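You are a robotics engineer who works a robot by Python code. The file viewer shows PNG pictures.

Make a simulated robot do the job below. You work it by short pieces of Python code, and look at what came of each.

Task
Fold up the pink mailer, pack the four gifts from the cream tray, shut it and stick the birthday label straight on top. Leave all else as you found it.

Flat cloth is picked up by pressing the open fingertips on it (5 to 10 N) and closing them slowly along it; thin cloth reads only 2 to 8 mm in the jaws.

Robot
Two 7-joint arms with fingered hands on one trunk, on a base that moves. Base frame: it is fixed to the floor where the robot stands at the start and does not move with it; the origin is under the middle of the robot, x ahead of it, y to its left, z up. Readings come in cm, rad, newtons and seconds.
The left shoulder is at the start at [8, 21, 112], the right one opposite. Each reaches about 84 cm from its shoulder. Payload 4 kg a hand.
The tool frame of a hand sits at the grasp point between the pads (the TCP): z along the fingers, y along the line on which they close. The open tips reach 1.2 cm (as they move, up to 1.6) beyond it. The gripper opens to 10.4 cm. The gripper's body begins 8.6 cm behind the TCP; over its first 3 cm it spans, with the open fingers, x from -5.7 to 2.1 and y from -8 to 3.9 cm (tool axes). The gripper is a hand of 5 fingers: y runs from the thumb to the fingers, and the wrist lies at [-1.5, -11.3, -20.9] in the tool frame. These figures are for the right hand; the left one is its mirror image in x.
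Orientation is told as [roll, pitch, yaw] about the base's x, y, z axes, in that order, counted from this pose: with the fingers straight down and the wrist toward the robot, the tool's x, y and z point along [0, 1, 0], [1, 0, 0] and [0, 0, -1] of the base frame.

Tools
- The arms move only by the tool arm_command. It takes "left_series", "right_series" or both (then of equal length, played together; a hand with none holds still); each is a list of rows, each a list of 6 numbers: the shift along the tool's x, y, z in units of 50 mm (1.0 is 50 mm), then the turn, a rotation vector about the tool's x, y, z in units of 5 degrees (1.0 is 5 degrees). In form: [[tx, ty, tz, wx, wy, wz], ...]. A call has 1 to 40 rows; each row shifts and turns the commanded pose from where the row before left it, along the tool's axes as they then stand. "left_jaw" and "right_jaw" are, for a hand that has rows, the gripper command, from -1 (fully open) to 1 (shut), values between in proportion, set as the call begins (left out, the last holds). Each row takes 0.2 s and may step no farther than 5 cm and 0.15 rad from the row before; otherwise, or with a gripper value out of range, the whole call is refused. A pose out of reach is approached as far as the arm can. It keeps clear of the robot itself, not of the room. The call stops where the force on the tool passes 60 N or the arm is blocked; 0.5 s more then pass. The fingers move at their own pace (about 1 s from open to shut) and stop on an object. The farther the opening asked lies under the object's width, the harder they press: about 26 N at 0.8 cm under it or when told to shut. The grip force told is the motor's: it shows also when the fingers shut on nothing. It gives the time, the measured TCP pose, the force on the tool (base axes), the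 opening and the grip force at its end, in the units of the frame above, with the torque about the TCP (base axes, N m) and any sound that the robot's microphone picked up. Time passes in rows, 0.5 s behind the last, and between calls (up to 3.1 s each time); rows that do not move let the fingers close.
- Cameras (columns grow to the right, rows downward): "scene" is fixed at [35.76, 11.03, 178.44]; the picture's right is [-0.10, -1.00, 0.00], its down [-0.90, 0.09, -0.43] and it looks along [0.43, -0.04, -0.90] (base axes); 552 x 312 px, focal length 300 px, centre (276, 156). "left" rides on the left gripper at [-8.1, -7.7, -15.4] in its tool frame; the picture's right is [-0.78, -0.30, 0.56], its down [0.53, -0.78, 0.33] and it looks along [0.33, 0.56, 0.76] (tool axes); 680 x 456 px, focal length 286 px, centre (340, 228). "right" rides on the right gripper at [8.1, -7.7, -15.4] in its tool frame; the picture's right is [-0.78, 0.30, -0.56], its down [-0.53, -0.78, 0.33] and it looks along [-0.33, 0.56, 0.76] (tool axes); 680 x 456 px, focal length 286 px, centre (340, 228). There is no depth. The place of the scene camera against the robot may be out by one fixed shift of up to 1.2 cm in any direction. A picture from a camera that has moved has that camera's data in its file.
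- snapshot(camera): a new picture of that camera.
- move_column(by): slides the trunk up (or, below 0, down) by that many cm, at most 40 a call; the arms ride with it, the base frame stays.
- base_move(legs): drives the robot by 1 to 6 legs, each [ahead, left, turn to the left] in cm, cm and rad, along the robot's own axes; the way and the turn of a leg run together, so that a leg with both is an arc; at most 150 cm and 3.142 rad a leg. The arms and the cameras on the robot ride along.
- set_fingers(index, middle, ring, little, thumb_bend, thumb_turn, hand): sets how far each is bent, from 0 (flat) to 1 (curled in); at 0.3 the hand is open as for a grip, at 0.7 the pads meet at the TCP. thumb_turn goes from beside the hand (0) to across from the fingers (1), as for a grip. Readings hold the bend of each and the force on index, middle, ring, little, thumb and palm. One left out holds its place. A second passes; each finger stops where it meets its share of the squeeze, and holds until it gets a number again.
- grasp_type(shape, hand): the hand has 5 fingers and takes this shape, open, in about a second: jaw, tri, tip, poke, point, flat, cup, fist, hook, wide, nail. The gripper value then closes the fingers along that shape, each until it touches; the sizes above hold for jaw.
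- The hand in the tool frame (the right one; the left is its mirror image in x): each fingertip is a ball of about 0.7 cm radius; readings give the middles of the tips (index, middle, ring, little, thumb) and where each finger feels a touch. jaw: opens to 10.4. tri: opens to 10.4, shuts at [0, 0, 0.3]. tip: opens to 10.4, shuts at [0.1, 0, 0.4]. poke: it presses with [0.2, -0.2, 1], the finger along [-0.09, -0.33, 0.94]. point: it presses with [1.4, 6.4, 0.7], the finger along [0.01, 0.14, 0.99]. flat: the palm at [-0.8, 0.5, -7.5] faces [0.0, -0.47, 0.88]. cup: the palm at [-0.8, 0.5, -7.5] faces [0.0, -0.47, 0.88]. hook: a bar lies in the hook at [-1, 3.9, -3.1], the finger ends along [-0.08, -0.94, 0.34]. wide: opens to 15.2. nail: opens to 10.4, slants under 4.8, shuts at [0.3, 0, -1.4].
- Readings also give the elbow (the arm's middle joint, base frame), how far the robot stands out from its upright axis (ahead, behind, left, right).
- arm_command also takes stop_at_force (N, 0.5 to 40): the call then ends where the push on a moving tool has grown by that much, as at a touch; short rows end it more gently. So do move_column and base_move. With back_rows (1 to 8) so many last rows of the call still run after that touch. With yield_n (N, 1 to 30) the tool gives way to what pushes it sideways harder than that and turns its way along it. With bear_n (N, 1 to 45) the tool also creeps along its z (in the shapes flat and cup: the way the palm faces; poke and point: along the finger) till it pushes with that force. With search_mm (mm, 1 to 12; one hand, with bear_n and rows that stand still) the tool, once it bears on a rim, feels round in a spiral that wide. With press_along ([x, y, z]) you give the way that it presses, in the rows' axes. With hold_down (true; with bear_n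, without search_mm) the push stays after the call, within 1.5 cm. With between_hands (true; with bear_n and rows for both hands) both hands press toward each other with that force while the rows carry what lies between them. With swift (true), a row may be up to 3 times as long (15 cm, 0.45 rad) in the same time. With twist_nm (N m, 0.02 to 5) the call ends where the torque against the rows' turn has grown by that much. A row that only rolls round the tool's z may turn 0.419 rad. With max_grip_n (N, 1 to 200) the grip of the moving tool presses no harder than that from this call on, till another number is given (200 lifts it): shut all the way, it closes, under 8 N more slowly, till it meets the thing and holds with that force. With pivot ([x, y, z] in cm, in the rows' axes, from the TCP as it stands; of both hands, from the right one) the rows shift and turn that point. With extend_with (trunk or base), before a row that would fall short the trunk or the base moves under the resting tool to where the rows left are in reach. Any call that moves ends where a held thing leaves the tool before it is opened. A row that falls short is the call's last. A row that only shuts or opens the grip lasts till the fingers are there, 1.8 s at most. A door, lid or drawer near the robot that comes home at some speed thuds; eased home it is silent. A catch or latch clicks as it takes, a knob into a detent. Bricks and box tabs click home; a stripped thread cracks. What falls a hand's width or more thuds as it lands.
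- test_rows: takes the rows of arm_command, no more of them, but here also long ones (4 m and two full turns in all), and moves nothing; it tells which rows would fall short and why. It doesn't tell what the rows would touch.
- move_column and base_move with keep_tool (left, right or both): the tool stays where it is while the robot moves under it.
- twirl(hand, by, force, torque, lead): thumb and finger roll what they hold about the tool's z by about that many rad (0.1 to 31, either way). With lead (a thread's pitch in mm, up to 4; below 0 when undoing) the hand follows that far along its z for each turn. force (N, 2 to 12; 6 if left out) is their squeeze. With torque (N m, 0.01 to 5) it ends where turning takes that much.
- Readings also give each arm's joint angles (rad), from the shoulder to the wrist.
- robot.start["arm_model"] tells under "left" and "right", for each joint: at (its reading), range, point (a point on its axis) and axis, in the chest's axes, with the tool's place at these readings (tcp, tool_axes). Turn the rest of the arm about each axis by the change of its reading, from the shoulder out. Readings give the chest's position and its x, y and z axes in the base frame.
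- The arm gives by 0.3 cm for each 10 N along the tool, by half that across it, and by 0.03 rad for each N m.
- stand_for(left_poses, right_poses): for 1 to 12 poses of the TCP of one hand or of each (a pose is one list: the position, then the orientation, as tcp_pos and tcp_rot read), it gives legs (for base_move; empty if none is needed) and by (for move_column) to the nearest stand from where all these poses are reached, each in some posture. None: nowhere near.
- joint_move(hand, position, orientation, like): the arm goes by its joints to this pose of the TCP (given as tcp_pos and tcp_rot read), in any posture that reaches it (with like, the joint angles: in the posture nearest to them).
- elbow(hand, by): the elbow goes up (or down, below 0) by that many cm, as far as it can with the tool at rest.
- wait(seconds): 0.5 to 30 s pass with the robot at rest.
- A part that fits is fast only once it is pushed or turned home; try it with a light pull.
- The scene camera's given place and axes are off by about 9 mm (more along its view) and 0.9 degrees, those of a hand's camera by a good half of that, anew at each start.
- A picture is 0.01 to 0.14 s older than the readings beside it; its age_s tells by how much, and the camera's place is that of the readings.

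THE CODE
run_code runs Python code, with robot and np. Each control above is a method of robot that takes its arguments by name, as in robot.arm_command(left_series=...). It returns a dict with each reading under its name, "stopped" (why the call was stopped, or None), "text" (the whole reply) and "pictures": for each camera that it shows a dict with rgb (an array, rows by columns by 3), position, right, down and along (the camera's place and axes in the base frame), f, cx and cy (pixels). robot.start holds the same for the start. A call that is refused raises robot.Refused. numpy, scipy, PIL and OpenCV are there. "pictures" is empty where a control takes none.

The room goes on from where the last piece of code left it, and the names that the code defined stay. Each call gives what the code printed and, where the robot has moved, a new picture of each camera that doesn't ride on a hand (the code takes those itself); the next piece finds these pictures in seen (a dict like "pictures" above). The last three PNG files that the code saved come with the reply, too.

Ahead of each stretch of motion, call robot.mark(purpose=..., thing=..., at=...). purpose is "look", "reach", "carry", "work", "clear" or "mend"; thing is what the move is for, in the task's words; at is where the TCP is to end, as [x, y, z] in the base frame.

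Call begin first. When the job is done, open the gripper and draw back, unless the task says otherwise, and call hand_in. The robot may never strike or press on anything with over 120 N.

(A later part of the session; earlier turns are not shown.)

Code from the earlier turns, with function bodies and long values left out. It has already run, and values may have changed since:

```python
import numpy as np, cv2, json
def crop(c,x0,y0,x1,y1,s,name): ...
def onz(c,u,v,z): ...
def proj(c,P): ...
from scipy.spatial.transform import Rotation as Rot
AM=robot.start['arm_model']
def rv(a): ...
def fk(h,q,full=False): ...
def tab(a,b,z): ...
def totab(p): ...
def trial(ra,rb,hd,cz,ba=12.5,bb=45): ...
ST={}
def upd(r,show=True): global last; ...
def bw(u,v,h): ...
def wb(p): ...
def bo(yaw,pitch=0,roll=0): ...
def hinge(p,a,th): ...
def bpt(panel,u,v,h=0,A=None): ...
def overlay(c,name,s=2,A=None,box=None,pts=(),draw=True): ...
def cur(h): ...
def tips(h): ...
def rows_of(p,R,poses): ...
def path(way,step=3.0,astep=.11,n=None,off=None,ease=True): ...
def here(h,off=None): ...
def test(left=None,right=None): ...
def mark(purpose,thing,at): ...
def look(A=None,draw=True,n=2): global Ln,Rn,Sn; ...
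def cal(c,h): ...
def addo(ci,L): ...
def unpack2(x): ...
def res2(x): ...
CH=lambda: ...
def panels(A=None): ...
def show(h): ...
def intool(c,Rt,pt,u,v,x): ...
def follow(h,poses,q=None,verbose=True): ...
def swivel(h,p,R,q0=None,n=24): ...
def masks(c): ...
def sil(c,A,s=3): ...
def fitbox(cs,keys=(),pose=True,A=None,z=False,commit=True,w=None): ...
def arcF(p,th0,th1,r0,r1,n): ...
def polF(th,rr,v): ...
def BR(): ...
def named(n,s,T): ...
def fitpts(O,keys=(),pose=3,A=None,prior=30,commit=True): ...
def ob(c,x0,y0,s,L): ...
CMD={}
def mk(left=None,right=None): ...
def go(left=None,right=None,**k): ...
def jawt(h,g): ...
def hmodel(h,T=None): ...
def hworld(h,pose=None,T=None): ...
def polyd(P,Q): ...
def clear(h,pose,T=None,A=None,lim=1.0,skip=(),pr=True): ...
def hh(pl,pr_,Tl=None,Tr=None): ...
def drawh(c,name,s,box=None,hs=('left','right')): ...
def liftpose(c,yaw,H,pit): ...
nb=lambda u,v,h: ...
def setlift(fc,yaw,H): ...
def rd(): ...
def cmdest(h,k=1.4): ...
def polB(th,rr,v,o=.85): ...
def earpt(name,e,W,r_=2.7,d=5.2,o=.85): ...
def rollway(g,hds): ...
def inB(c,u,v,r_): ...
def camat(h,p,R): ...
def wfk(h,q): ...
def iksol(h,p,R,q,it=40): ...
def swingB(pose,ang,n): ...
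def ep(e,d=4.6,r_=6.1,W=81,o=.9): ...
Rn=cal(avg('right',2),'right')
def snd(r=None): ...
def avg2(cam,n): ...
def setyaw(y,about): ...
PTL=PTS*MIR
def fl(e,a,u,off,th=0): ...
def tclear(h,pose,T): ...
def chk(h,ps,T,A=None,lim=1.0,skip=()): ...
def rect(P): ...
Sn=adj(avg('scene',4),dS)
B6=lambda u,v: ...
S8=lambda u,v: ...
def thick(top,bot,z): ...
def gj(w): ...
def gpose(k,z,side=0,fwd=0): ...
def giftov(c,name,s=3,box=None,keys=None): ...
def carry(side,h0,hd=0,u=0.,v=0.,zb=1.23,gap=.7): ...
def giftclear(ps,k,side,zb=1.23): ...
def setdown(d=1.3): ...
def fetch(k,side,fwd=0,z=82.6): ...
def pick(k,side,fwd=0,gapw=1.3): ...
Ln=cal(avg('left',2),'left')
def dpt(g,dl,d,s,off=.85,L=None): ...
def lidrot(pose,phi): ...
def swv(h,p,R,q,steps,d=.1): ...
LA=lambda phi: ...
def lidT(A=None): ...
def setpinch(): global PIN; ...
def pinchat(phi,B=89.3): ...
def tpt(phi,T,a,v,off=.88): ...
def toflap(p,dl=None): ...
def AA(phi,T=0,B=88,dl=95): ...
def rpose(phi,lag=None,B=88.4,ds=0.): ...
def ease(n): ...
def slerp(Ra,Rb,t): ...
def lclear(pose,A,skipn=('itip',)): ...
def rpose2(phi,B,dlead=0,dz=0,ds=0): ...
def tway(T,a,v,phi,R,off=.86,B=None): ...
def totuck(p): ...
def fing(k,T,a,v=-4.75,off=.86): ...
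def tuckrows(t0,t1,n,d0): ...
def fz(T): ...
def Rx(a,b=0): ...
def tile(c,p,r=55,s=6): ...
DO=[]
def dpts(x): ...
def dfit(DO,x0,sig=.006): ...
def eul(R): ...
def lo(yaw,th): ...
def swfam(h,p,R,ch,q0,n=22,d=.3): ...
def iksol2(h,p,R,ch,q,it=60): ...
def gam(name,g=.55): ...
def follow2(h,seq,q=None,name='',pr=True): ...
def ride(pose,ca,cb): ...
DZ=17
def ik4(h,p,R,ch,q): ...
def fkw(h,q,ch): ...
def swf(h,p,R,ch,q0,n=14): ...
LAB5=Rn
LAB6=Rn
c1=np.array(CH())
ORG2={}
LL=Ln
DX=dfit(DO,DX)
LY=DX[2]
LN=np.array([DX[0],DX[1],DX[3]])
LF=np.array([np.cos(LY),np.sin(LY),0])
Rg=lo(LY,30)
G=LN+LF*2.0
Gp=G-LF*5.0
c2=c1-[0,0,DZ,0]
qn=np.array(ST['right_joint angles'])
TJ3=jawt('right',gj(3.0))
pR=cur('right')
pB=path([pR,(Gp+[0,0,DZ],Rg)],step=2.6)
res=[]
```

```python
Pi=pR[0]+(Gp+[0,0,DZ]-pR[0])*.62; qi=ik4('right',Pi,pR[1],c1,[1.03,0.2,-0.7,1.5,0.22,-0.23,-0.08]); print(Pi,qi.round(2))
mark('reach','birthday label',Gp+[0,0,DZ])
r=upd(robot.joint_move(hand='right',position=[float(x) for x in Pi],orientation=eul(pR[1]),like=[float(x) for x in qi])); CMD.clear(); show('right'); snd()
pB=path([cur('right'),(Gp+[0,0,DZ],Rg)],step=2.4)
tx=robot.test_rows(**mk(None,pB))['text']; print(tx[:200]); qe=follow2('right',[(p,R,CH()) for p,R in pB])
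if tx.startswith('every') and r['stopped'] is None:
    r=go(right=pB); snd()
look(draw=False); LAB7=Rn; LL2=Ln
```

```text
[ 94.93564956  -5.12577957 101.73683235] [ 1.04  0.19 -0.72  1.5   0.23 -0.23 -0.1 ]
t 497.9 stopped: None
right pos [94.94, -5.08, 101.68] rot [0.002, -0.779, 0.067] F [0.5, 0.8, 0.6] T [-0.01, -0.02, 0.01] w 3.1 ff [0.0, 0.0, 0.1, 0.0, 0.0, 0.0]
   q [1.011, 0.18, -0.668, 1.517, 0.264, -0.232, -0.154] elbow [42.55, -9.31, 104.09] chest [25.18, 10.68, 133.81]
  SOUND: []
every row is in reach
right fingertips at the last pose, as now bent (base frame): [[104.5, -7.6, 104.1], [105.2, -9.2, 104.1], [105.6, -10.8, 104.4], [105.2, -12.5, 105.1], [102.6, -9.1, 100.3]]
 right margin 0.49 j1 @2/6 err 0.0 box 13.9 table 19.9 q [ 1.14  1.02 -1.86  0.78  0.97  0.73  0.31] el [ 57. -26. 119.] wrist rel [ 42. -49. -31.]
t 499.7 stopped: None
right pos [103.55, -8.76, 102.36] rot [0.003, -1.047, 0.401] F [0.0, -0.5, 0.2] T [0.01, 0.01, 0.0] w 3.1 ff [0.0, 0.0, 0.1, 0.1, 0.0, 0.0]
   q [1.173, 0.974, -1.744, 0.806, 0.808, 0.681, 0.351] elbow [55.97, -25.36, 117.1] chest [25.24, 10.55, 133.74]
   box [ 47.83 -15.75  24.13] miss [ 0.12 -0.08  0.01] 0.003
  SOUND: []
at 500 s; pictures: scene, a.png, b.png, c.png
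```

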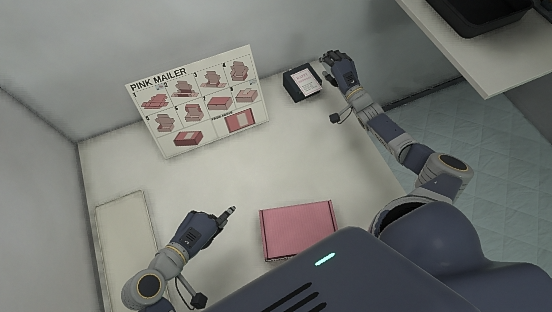

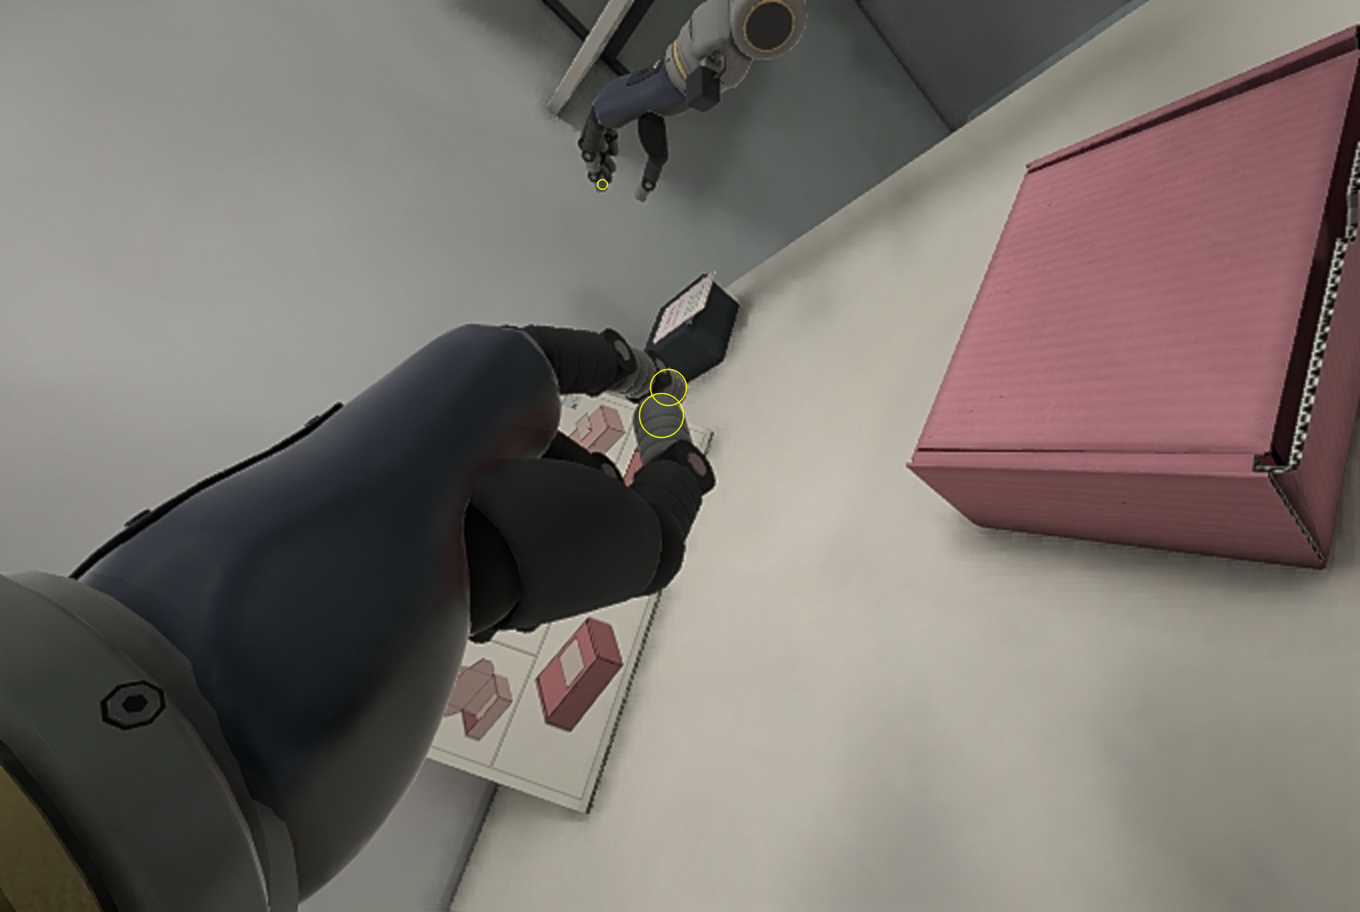

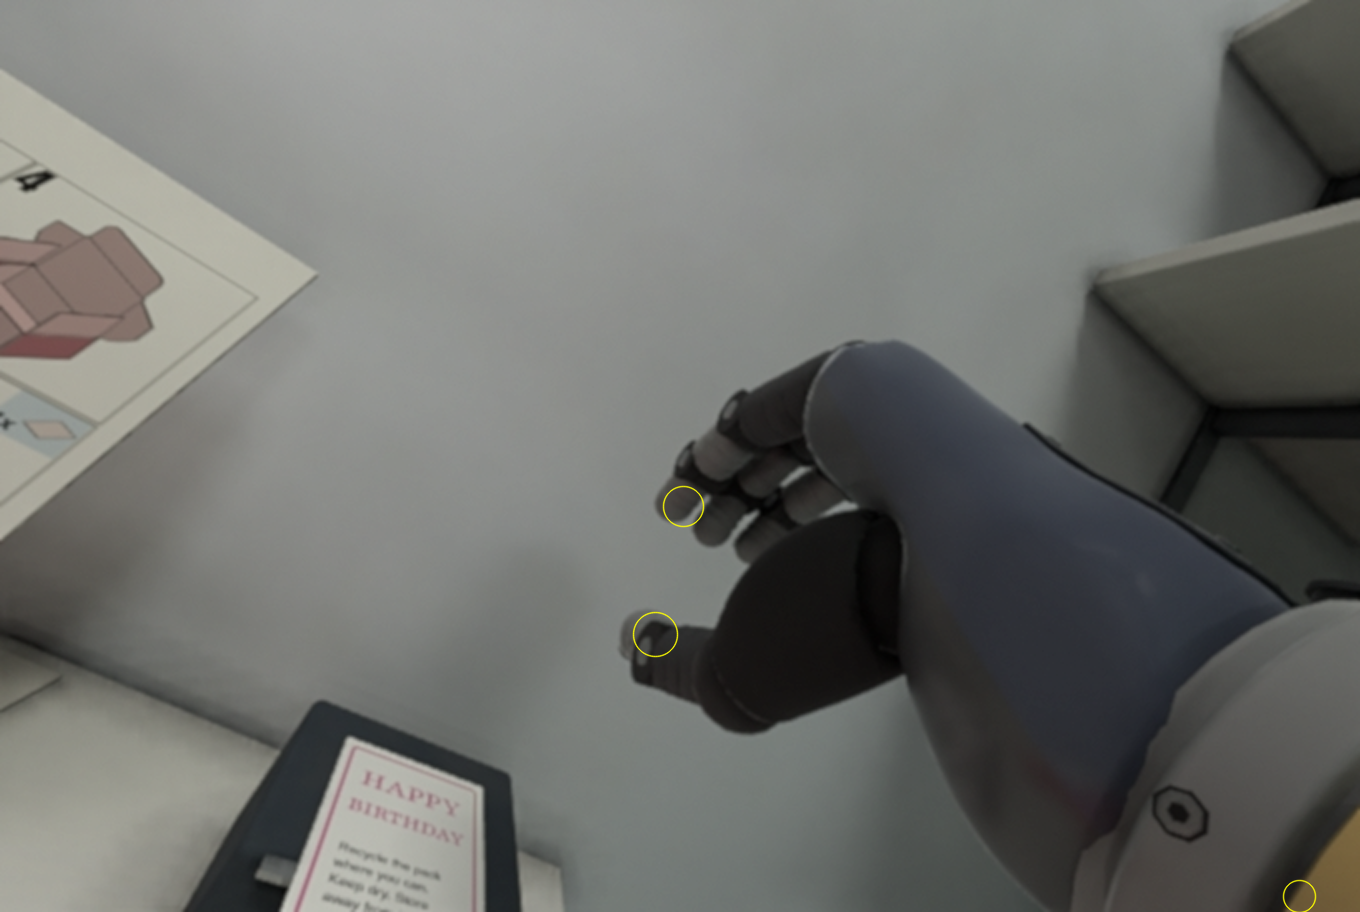

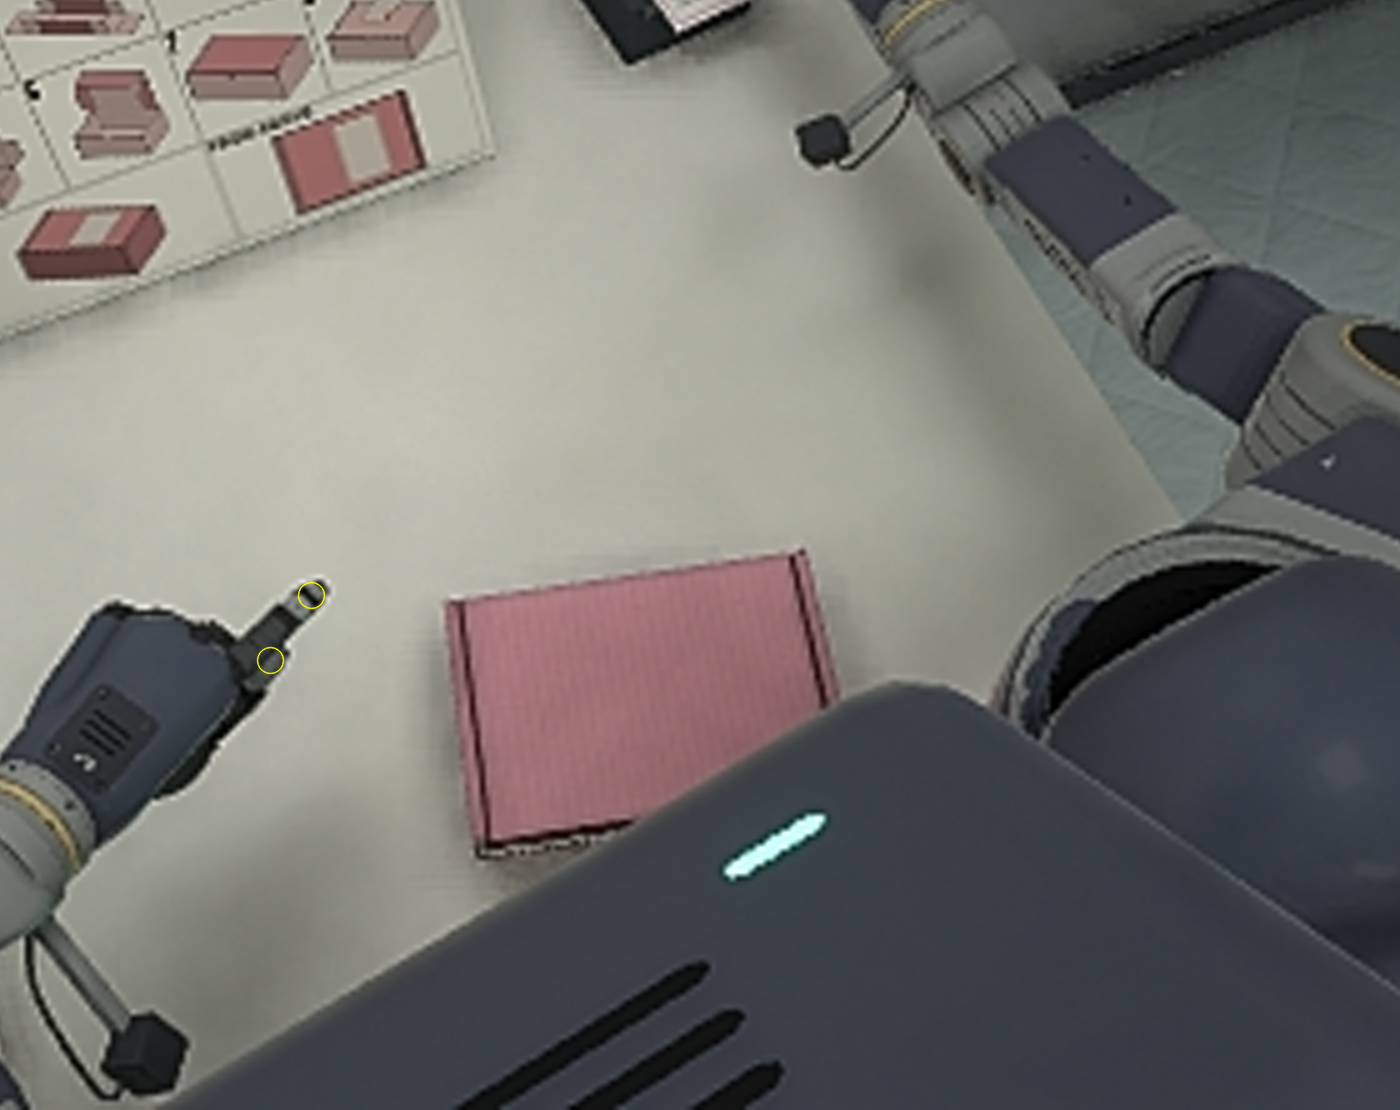

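```python
Pn=dpts(DX); print({k:(2*proj(Rn,Pn[k])).round(0).tolist() for k in('lFL','lFR','rL','tFL','tFR')})
pose,P=fkw('right',np.array(ST['right_joint angles']),np.array(CH())); A_=fk('right',np.array(ST['right_joint angles']),True)[3]; print('wrist',P[5].round(1),'axis6',A_[5].round(2))
W,r_,N=hworld('left',None,PTL); print('left lowest',(W[:,2]-r_).min()-16.5, clear('left',(cur('left')[0]-[0,0,16.5],cur('left')[1]),PTL,None,5,pr=False))
mark('reach','birthday label',Gp+[0,0,.5])
r=upd(robot.move_column(by=-16.5)); CMD.clear(); snd(); show('right'); show('left')
look(draw=False); LAB8=Rn; LL3=Ln
```

```text
{'lFL': [349.0, 732.0], 'lFR': [485.0, 785.0], 'rL': [259.0, 868.0], 'tFL': [321.0, 699.0], 'tFR': [511.0, 775.0]}
wrist [ 81.9 -19.7 103.1] axis6 [-0.01 -0.94  0.34]
left lowest 85.48749780927004 []
t 502.2 stopped: None
  SOUND: []
right pos [103.53, -8.8, 85.9] rot [0.003, -1.047, 0.401] F [0.3, -0.4, 0.0] T [0.01, 0.01, 0.04] w 3.1 ff [0.0, 0.0, 0.0, 0.0, 0.0, 0.0]
   q [1.173, 0.979, -1.758, 0.808, 0.831, 0.684, 0.34] elbow [56.26, -25.56, 100.93] chest [25.22, 10.52, 117.41]
left pos [54.88, 27.61, 84.06] rot [0.175, -0.384, -0.759] F [-0.6, 0.4, 0.0] T [0.0, 0.0, -0.02] w 0.01 ff [0.0, 0.0, 0.0, 0.1, 0.0, 0.0]
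   q [0.279, -0.382, -0.216, 2.175, 0.831, -1.274, -1.29] elbow [14.28, 25.65, 90.41] chest [25.22, 10.52, 117.41]
at 502 s; pictures: scene, a.png, b.png, c.png
```

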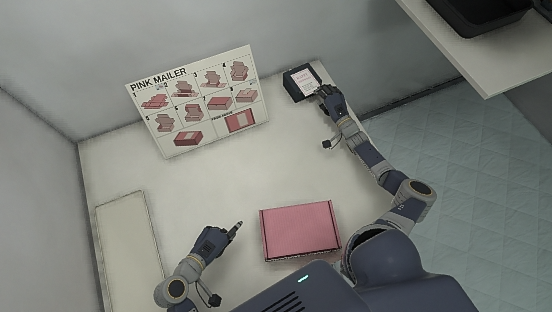

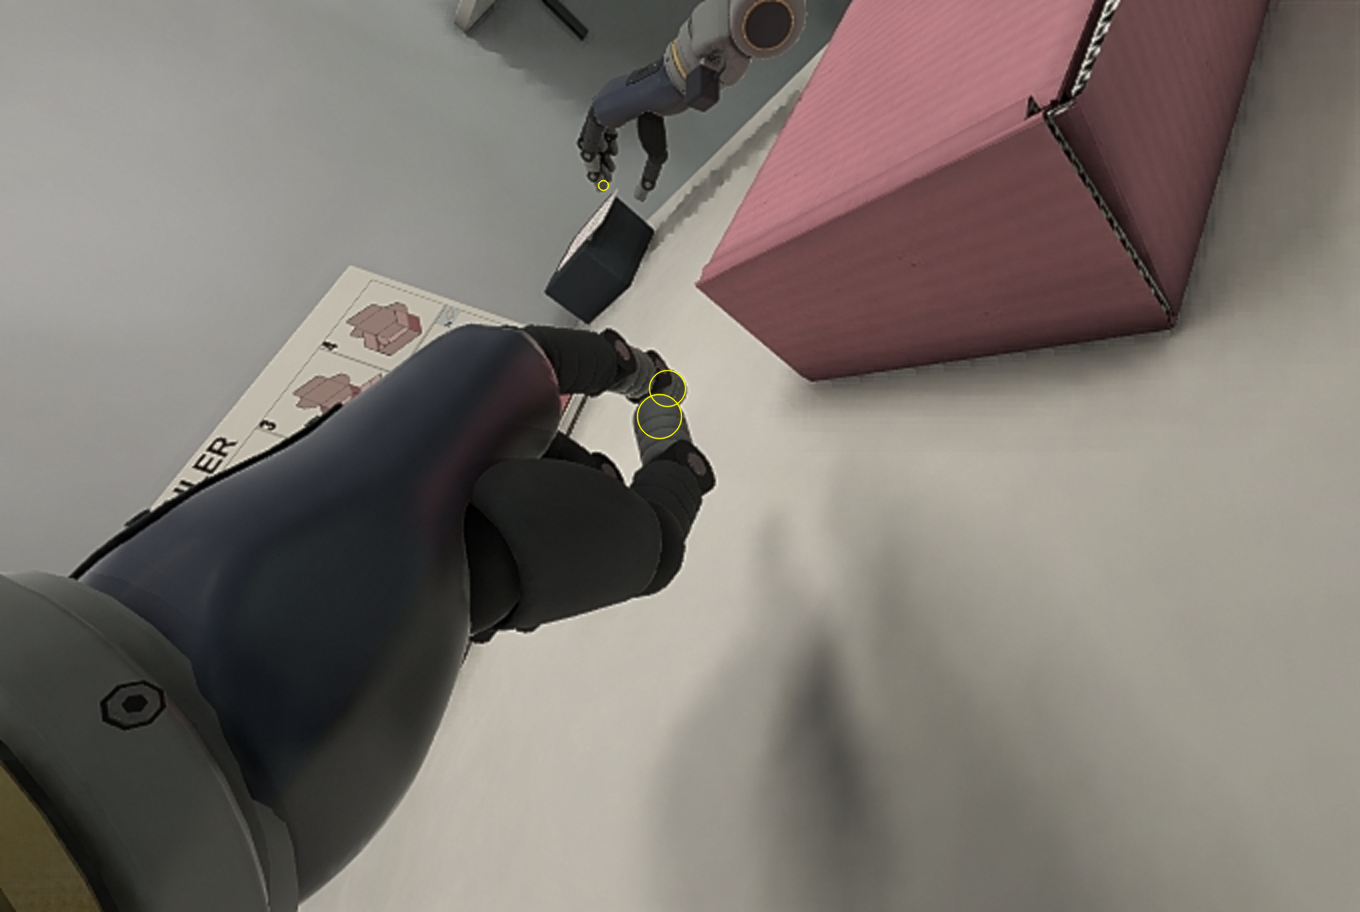

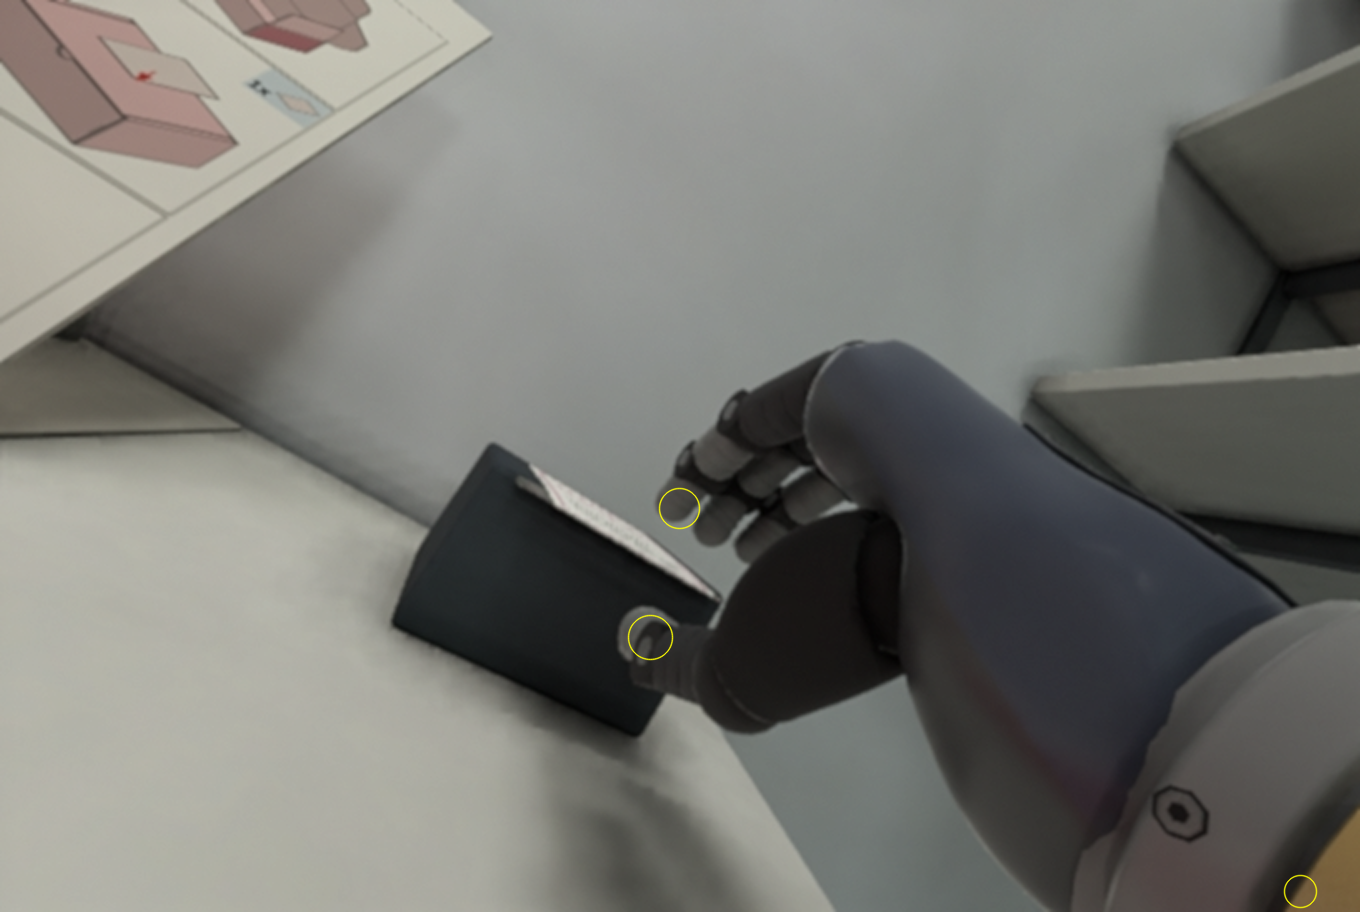

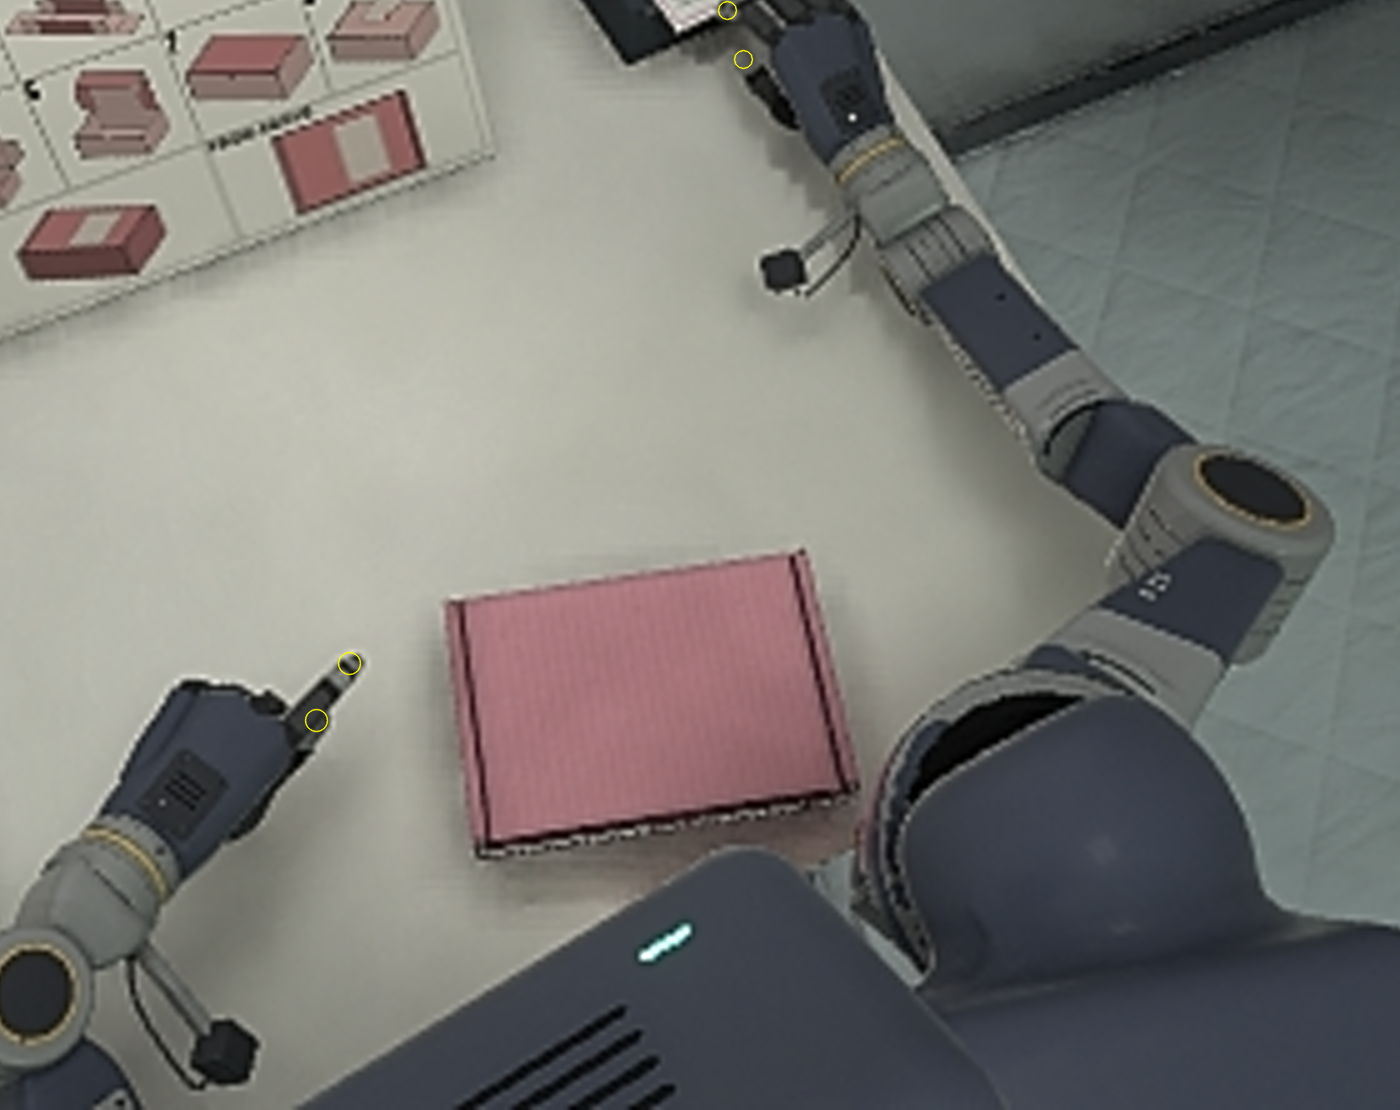

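```python
crop(LAB8,185,205,385,385,6,'a.png');gam('a.png',.7); crop(LAB7,80,340,300,456,6,'b.png');gam('b.png',.7); crop(LL3,255,40,355,170,9,'c.png');gam('c.png',.7)
Pn=dpts(DX); print({k:((proj(LAB8,Pn[k])-[185,205])*6).round(0).tolist() for k in Pn})
```

```text
{'lNL': [545.0, 285.0], 'lFL': [464.0, 164.0], 'tNL': [378.0, 174.0], 'tFL': [359.0, 105.0], 'bNL': [65.0, 640.0], 'bFL': [144.0, 423.0], 'rL': [431.0, 213.0], 'lNR': [1056.0, 587.0], 'lFR': [811.0, 375.0], 'tNR': [1049.0, 574.0], 'tFR': [849.0, 403.0], 'bNR': [802.0, 979.0], 'bFR': [667.0, 692.0], 'rR': [1033.0, 570.0]}
at 502 s; pictures: a.png, b.png, c.png
```

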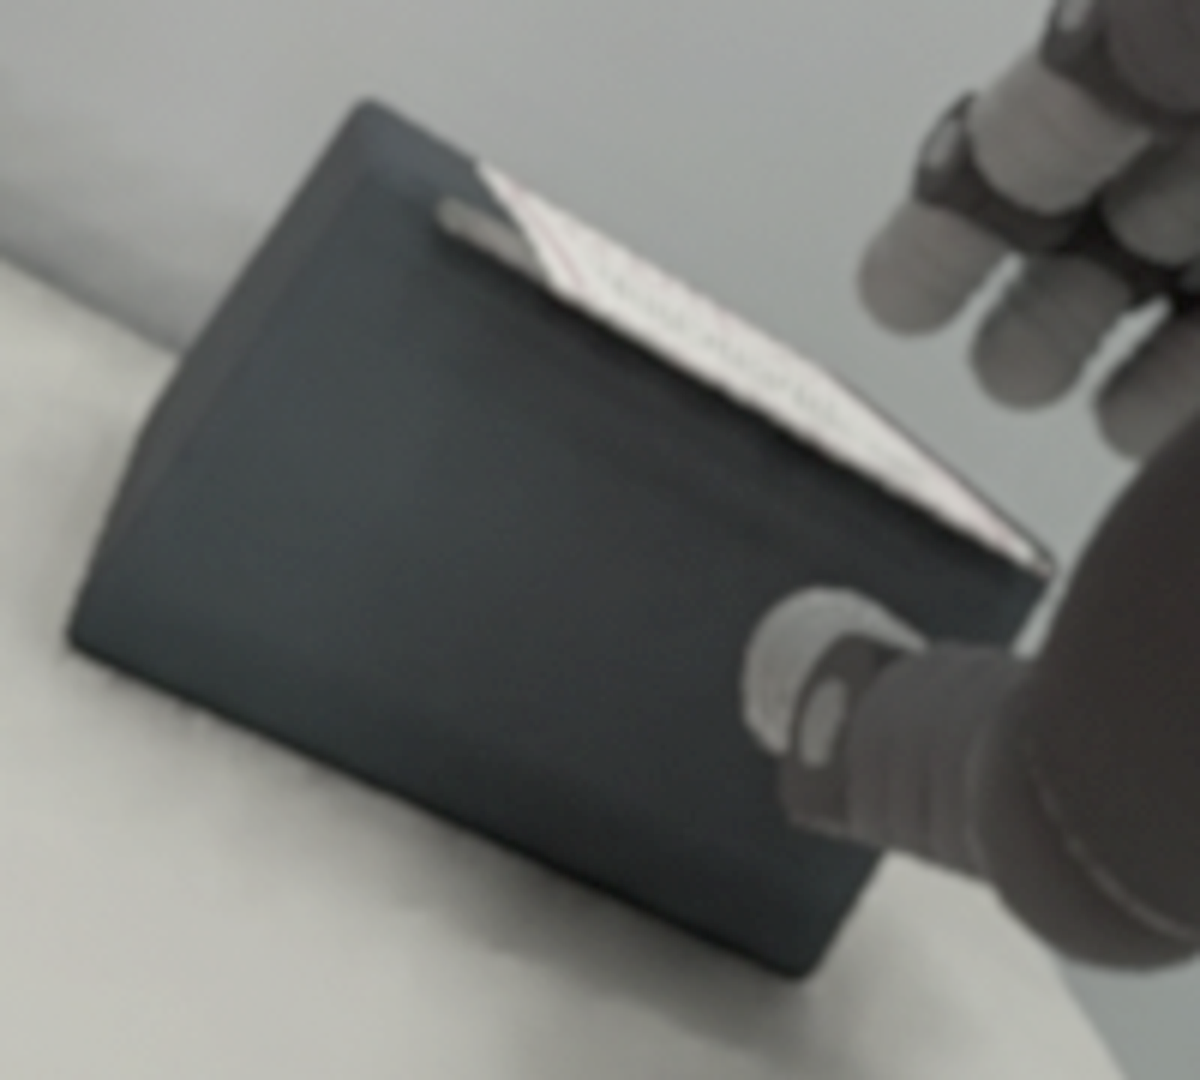

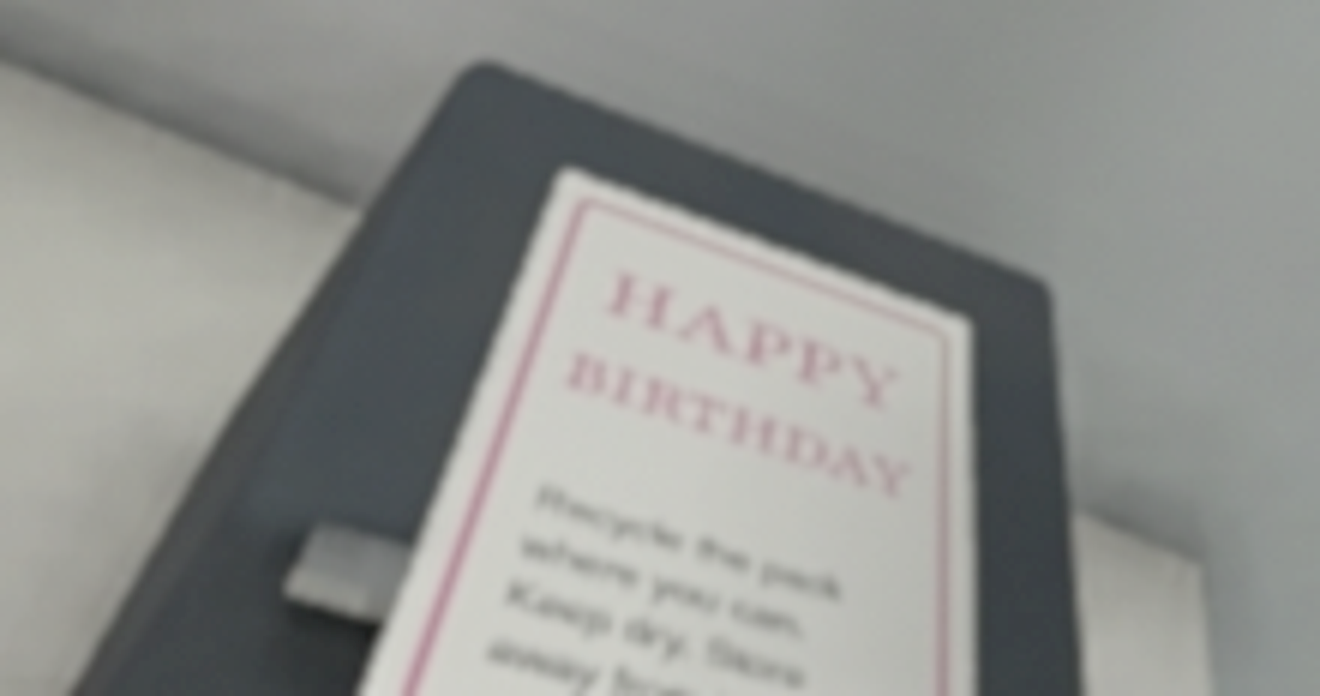

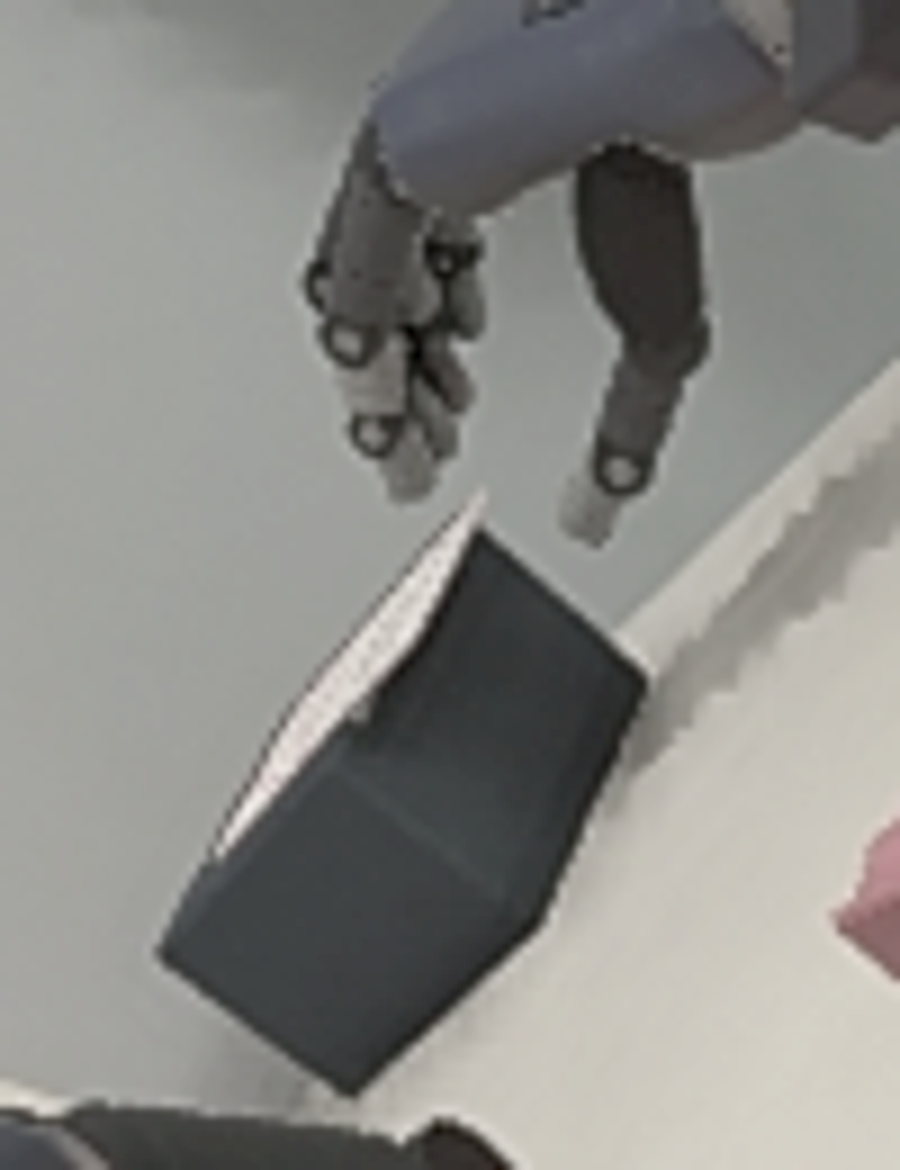

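```python
for c,(x0,y0),dd_ in((LAB8,(185,205),dict(lFL=(474,158),lNL=(553,290),lNR=(1038,567),lFR=(812,364),tFL=(362,94),bNL=(62,642),bNR=(805,985),bFL=(142,428),rL=(436,224),rR=(1050,575))),(LAB7,(80,340),dict(lFL=(565,167),lFR=(973,322),tFL=(478,54),tFR=(1052,284),rL=(285,590)))):
    for nm,(u,v) in dd_.items(): DO.append((c,nm,x0+u/6,y0+v/6))
DX=dfit(DO,DX,sig=.004)
Pn=dpts(DX); print({k:((proj(LAB8,Pn[k])-[185,205])*6).round(0).tolist() for k in Pn if k[0] in'lr'})
LY=DX[2]; LN=np.array([DX[0],DX[1],DX[3]]); LF=np.array([np.cos(LY),np.sin(LY),0]); LS=np.array([-LF[1],LF[0],0]); Rg=lo(LY,30)
def tolab(p): d=np.array(p)-LN; return np.array([d@LF,d@LS,d[2]])
print(LY,'tips now',np.array([tolab(p) for p in tips('right')]).round(2))
for g in(gj(3.1),1): print(g,(jawt('right',g)@Rg.T@np.c_[LF,LS,[0,0,1]]).round(2))
print('index seen at',(proj(LAB8,tips('right')[0])-[185,205])*6,'thumb',(proj(LAB8,tips('right')[4])-[185,205])*6)
```

```text
{'x': '106.01+-0.10', 'y': '-7.53+-0.06', 'yaw': '0.41+-0.00', 'zl': '85.37+-0.04', 'W': '11.71+-0.04', 'Dp': '10.63+-0.09', 'H': '85.18+-0.04', 'lw': '7.78+-0.04', 'll': '11.84+-0.10', 'ov': '3.53+-0.09', 'rx': '2.58+-0.10', 'rw': '10.21+-0.06', 'rz': '85.15+-0.05'} rms px 0.72 offs [-0.005 -0.009 -0.002 -0.005 -0.002 -0.008 -0.001 -0.009  0.001 -0.001 -0.004  0.003 -0.001 -0.004 -0.001 -0.002  0.002 -0.002  0.001 -0.001]
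{'lNL': [549.0, 286.0], 'lFL': [465.0, 164.0], 'rL': [432.0, 215.0], 'lNR': [1057.0, 587.0], 'lFR': [811.0, 375.0], 'rR': [1040.0, 576.0]}
0.40789228751298373 tips now [[-1.36  0.36  2.23]
 [-1.33 -1.3   2.24]
 [-1.53 -2.94  2.42]
 [-2.6  -4.42  3.2 ]
 [-3.68 -0.13 -1.6 ]]
0.40384615384615385 [[ 1.45  0.6   1.76]
 [ 1.47 -1.1   1.75]
 [ 1.18 -2.73  2.04]
 [-0.02 -4.23  2.78]
 [-0.94  0.   -2.17]]
1 [[ 0.7   0.6   0.41]
 [ 0.7  -1.1   0.41]
 [ 0.4  -2.7   0.69]
 [-0.54 -4.2   1.47]
 [-0.14  0.   -0.84]]
index seen at [930.00283854 298.37635558] thumb [843.38025193 684.32994226]
at 502 s; pictures: none, as the robot has not moved
```

```python
G=LN+LF*1.65+LS*.25+[0,0,.25]
pC=path([cur('right'),(G,Rg)],step=.9); print(len(pC),robot.test_rows(**mk(None,pC))['text'][:30]); follow2('right',[(p,R,CH()) for p,R in pC])
mark('reach','birthday label',G)
r=go(right=pC,stop_at_force=4); snd()
print(np.array([tolab(p) for p in tips('right')]).round(2))
look(draw=False); LAB9=Rn
crop(Rn,200,180,420,400,5,'b.png');gam('b.png',.7); crop(Ln,255,40,355,170,9,'a.png');gam('a.png',.7); crop(Sn,270,50,350,130,12,'c.png')
```

```text
7 every row is in reach
right fi
 right margin 0.50 j4 @6/7 err 0.0 box 12.5 table 3.2 q [ 0.93  1.   -1.71  0.53  0.86  0.74  0.43] el [ 61. -21. 102.] wrist rel [ 47. -48. -31.]
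t 504.6 stopped: None
right pos [107.24, -6.65, 85.64] rot [-0.001, -1.053, 0.416] F [0.5, 0.3, -0.2] T [0.02, 0.03, 0.01] w 3.1 ff [0.1, 0.0, 0.0, 0.0, 0.0, 0.1]
   q [0.958, 0.997, -1.696, 0.571, 0.84, 0.74, 0.417] elbow [60.19, -21.7, 101.43] chest [25.26, 10.53, 117.4]
   box [ 51.62 -13.82   7.41] miss [-0.18 -0.    0.02] 0.009
  SOUND: []
[[ 2.88  0.88  1.98]
 [ 2.93 -0.78  1.99]
 [ 2.75 -2.42  2.17]
 [ 1.69 -3.91  2.95]
 [ 0.59  0.35 -1.86]]
at 505 s; pictures: scene, b.png, a.png, c.png
```

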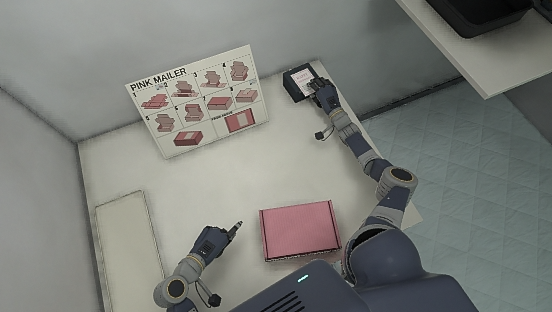

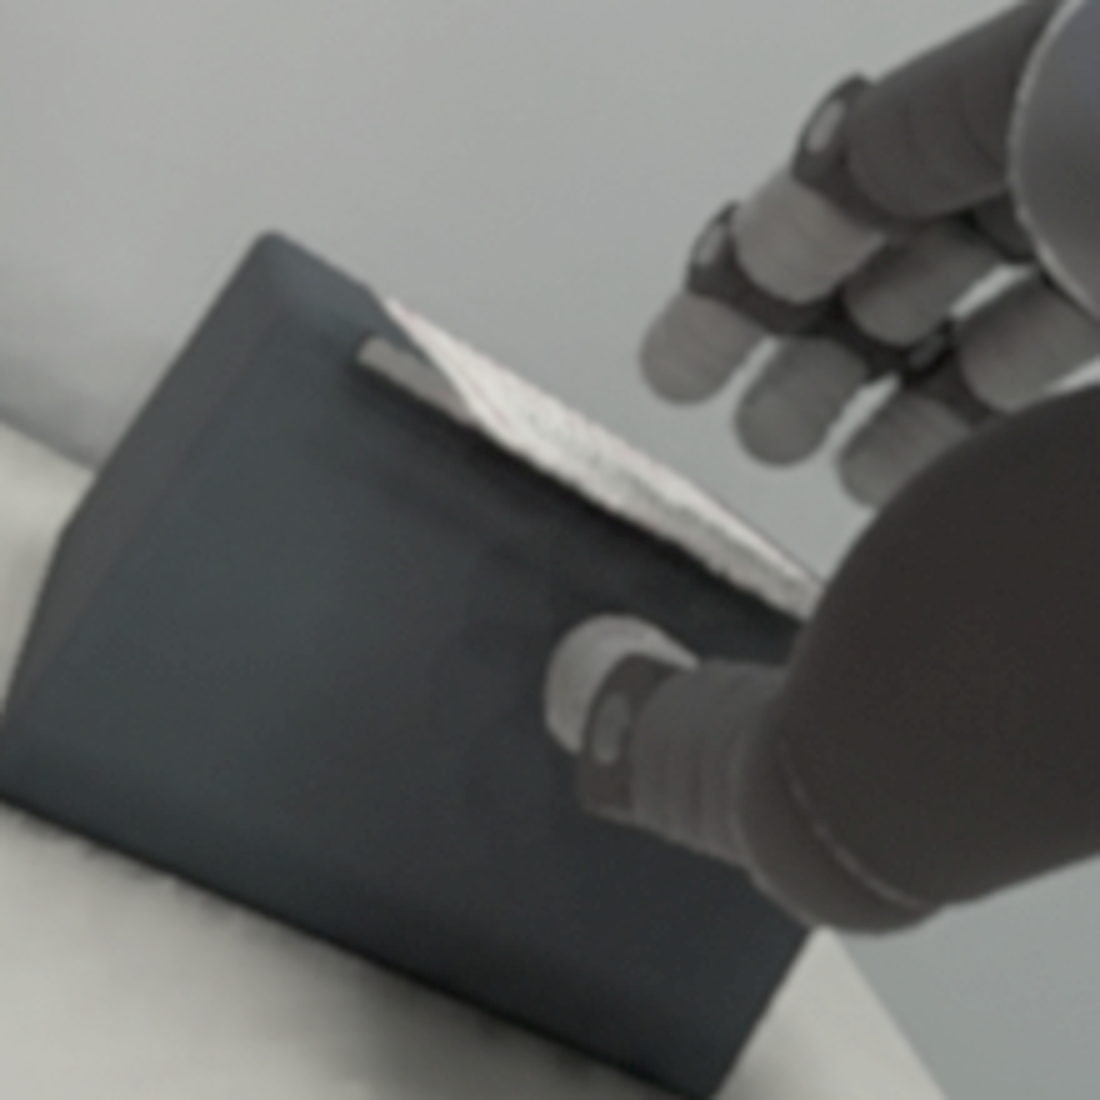

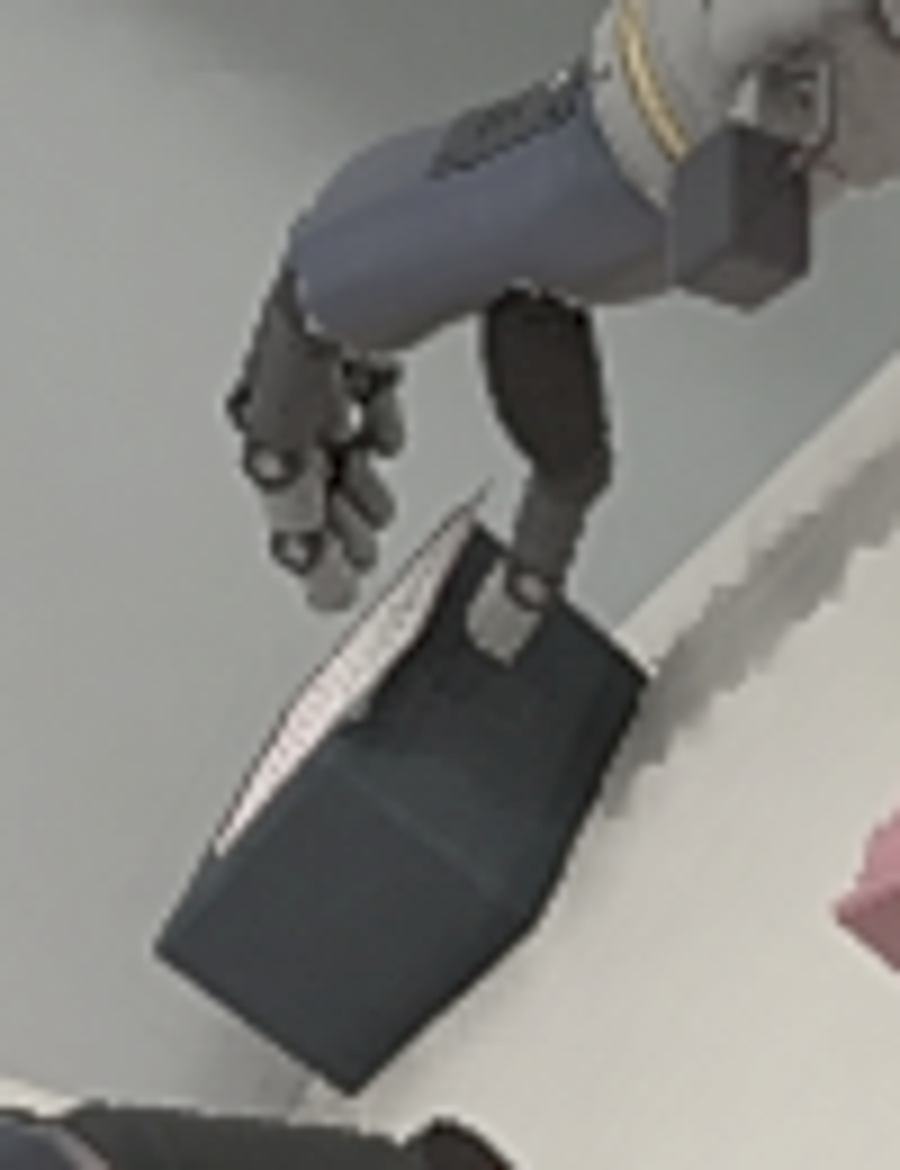

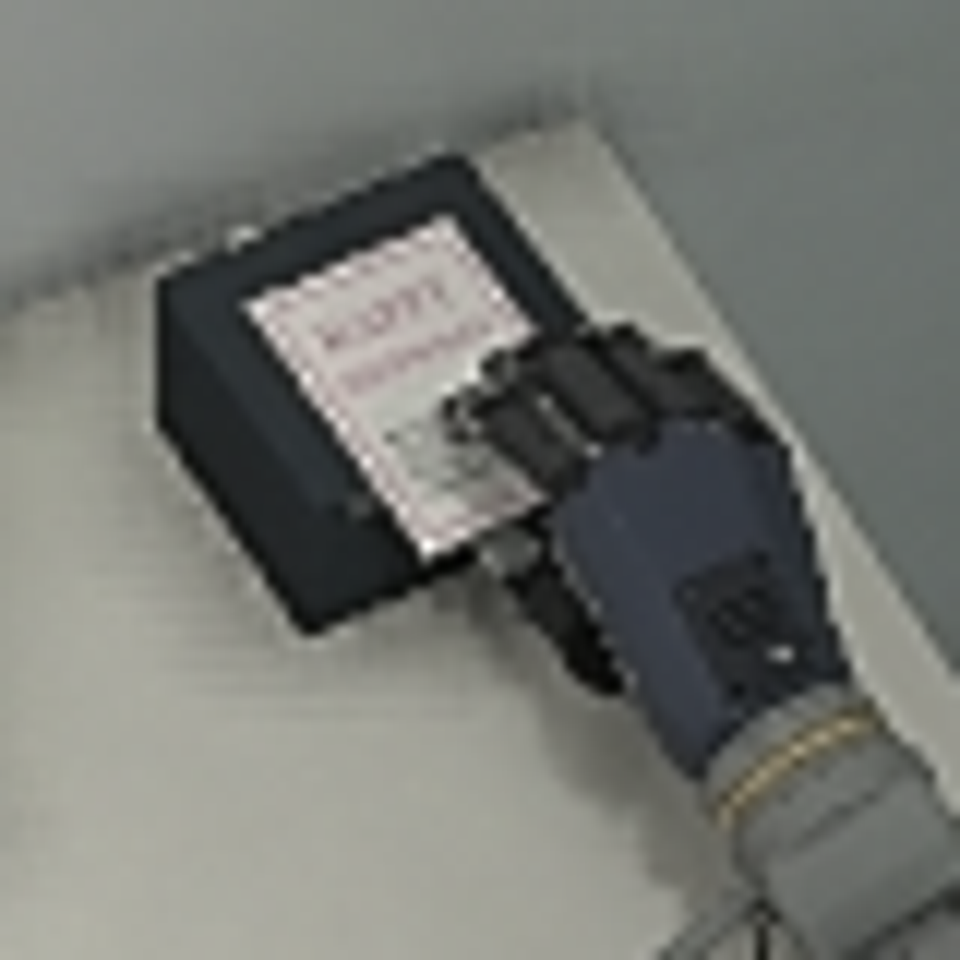

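```python
mark('work','birthday label',cur('right')[0])
r=upd(robot.arm_command(right_series=[[0.]*6],right_jaw=1,max_grip_n=10)); snd(); show('right')
print(np.array([tolab(p) for p in tips('right')]).round(2))
look(draw=False); LAB10=Rn
crop(Rn,200,180,420,400,5,'b.png');gam('b.png',.7); crop(Ln,255,40,355,170,9,'a.png');gam('a.png',.7); crop(Sn,270,50,350,130,12,'c.png')
```

```text
t 506.3 stopped: None
  SOUND: []
right pos [107.14, -6.81, 85.86] rot [-0.001, -1.055, 0.415] F [0.0, -0.7, 3.2] T [-0.01, -0.05, 0.01] w 0.0 ff [2.8, 3.5, 1.2, 0.0, 1.6, 0.1]
   q [0.962, 0.997, -1.696, 0.571, 0.84, 0.742, 0.415] elbow [60.19, -21.7, 101.43] chest [25.19, 10.53, 117.41]
   touch [[0.76, 0.16, 0.64], [-1.11, 0.29, 0.89], [-2.76, -0.1, 0.26], None, [-0.12, -0.65, -0.89]]
[[ 1.96  0.8   0.8 ]
 [ 2.02 -0.88  0.9 ]
 [ 1.54 -2.65  0.88]
 [ 0.45 -4.    1.39]
 [ 1.21  0.2  -0.44]]
at 506 s; pictures: scene, b.png, a.png, c.png
```

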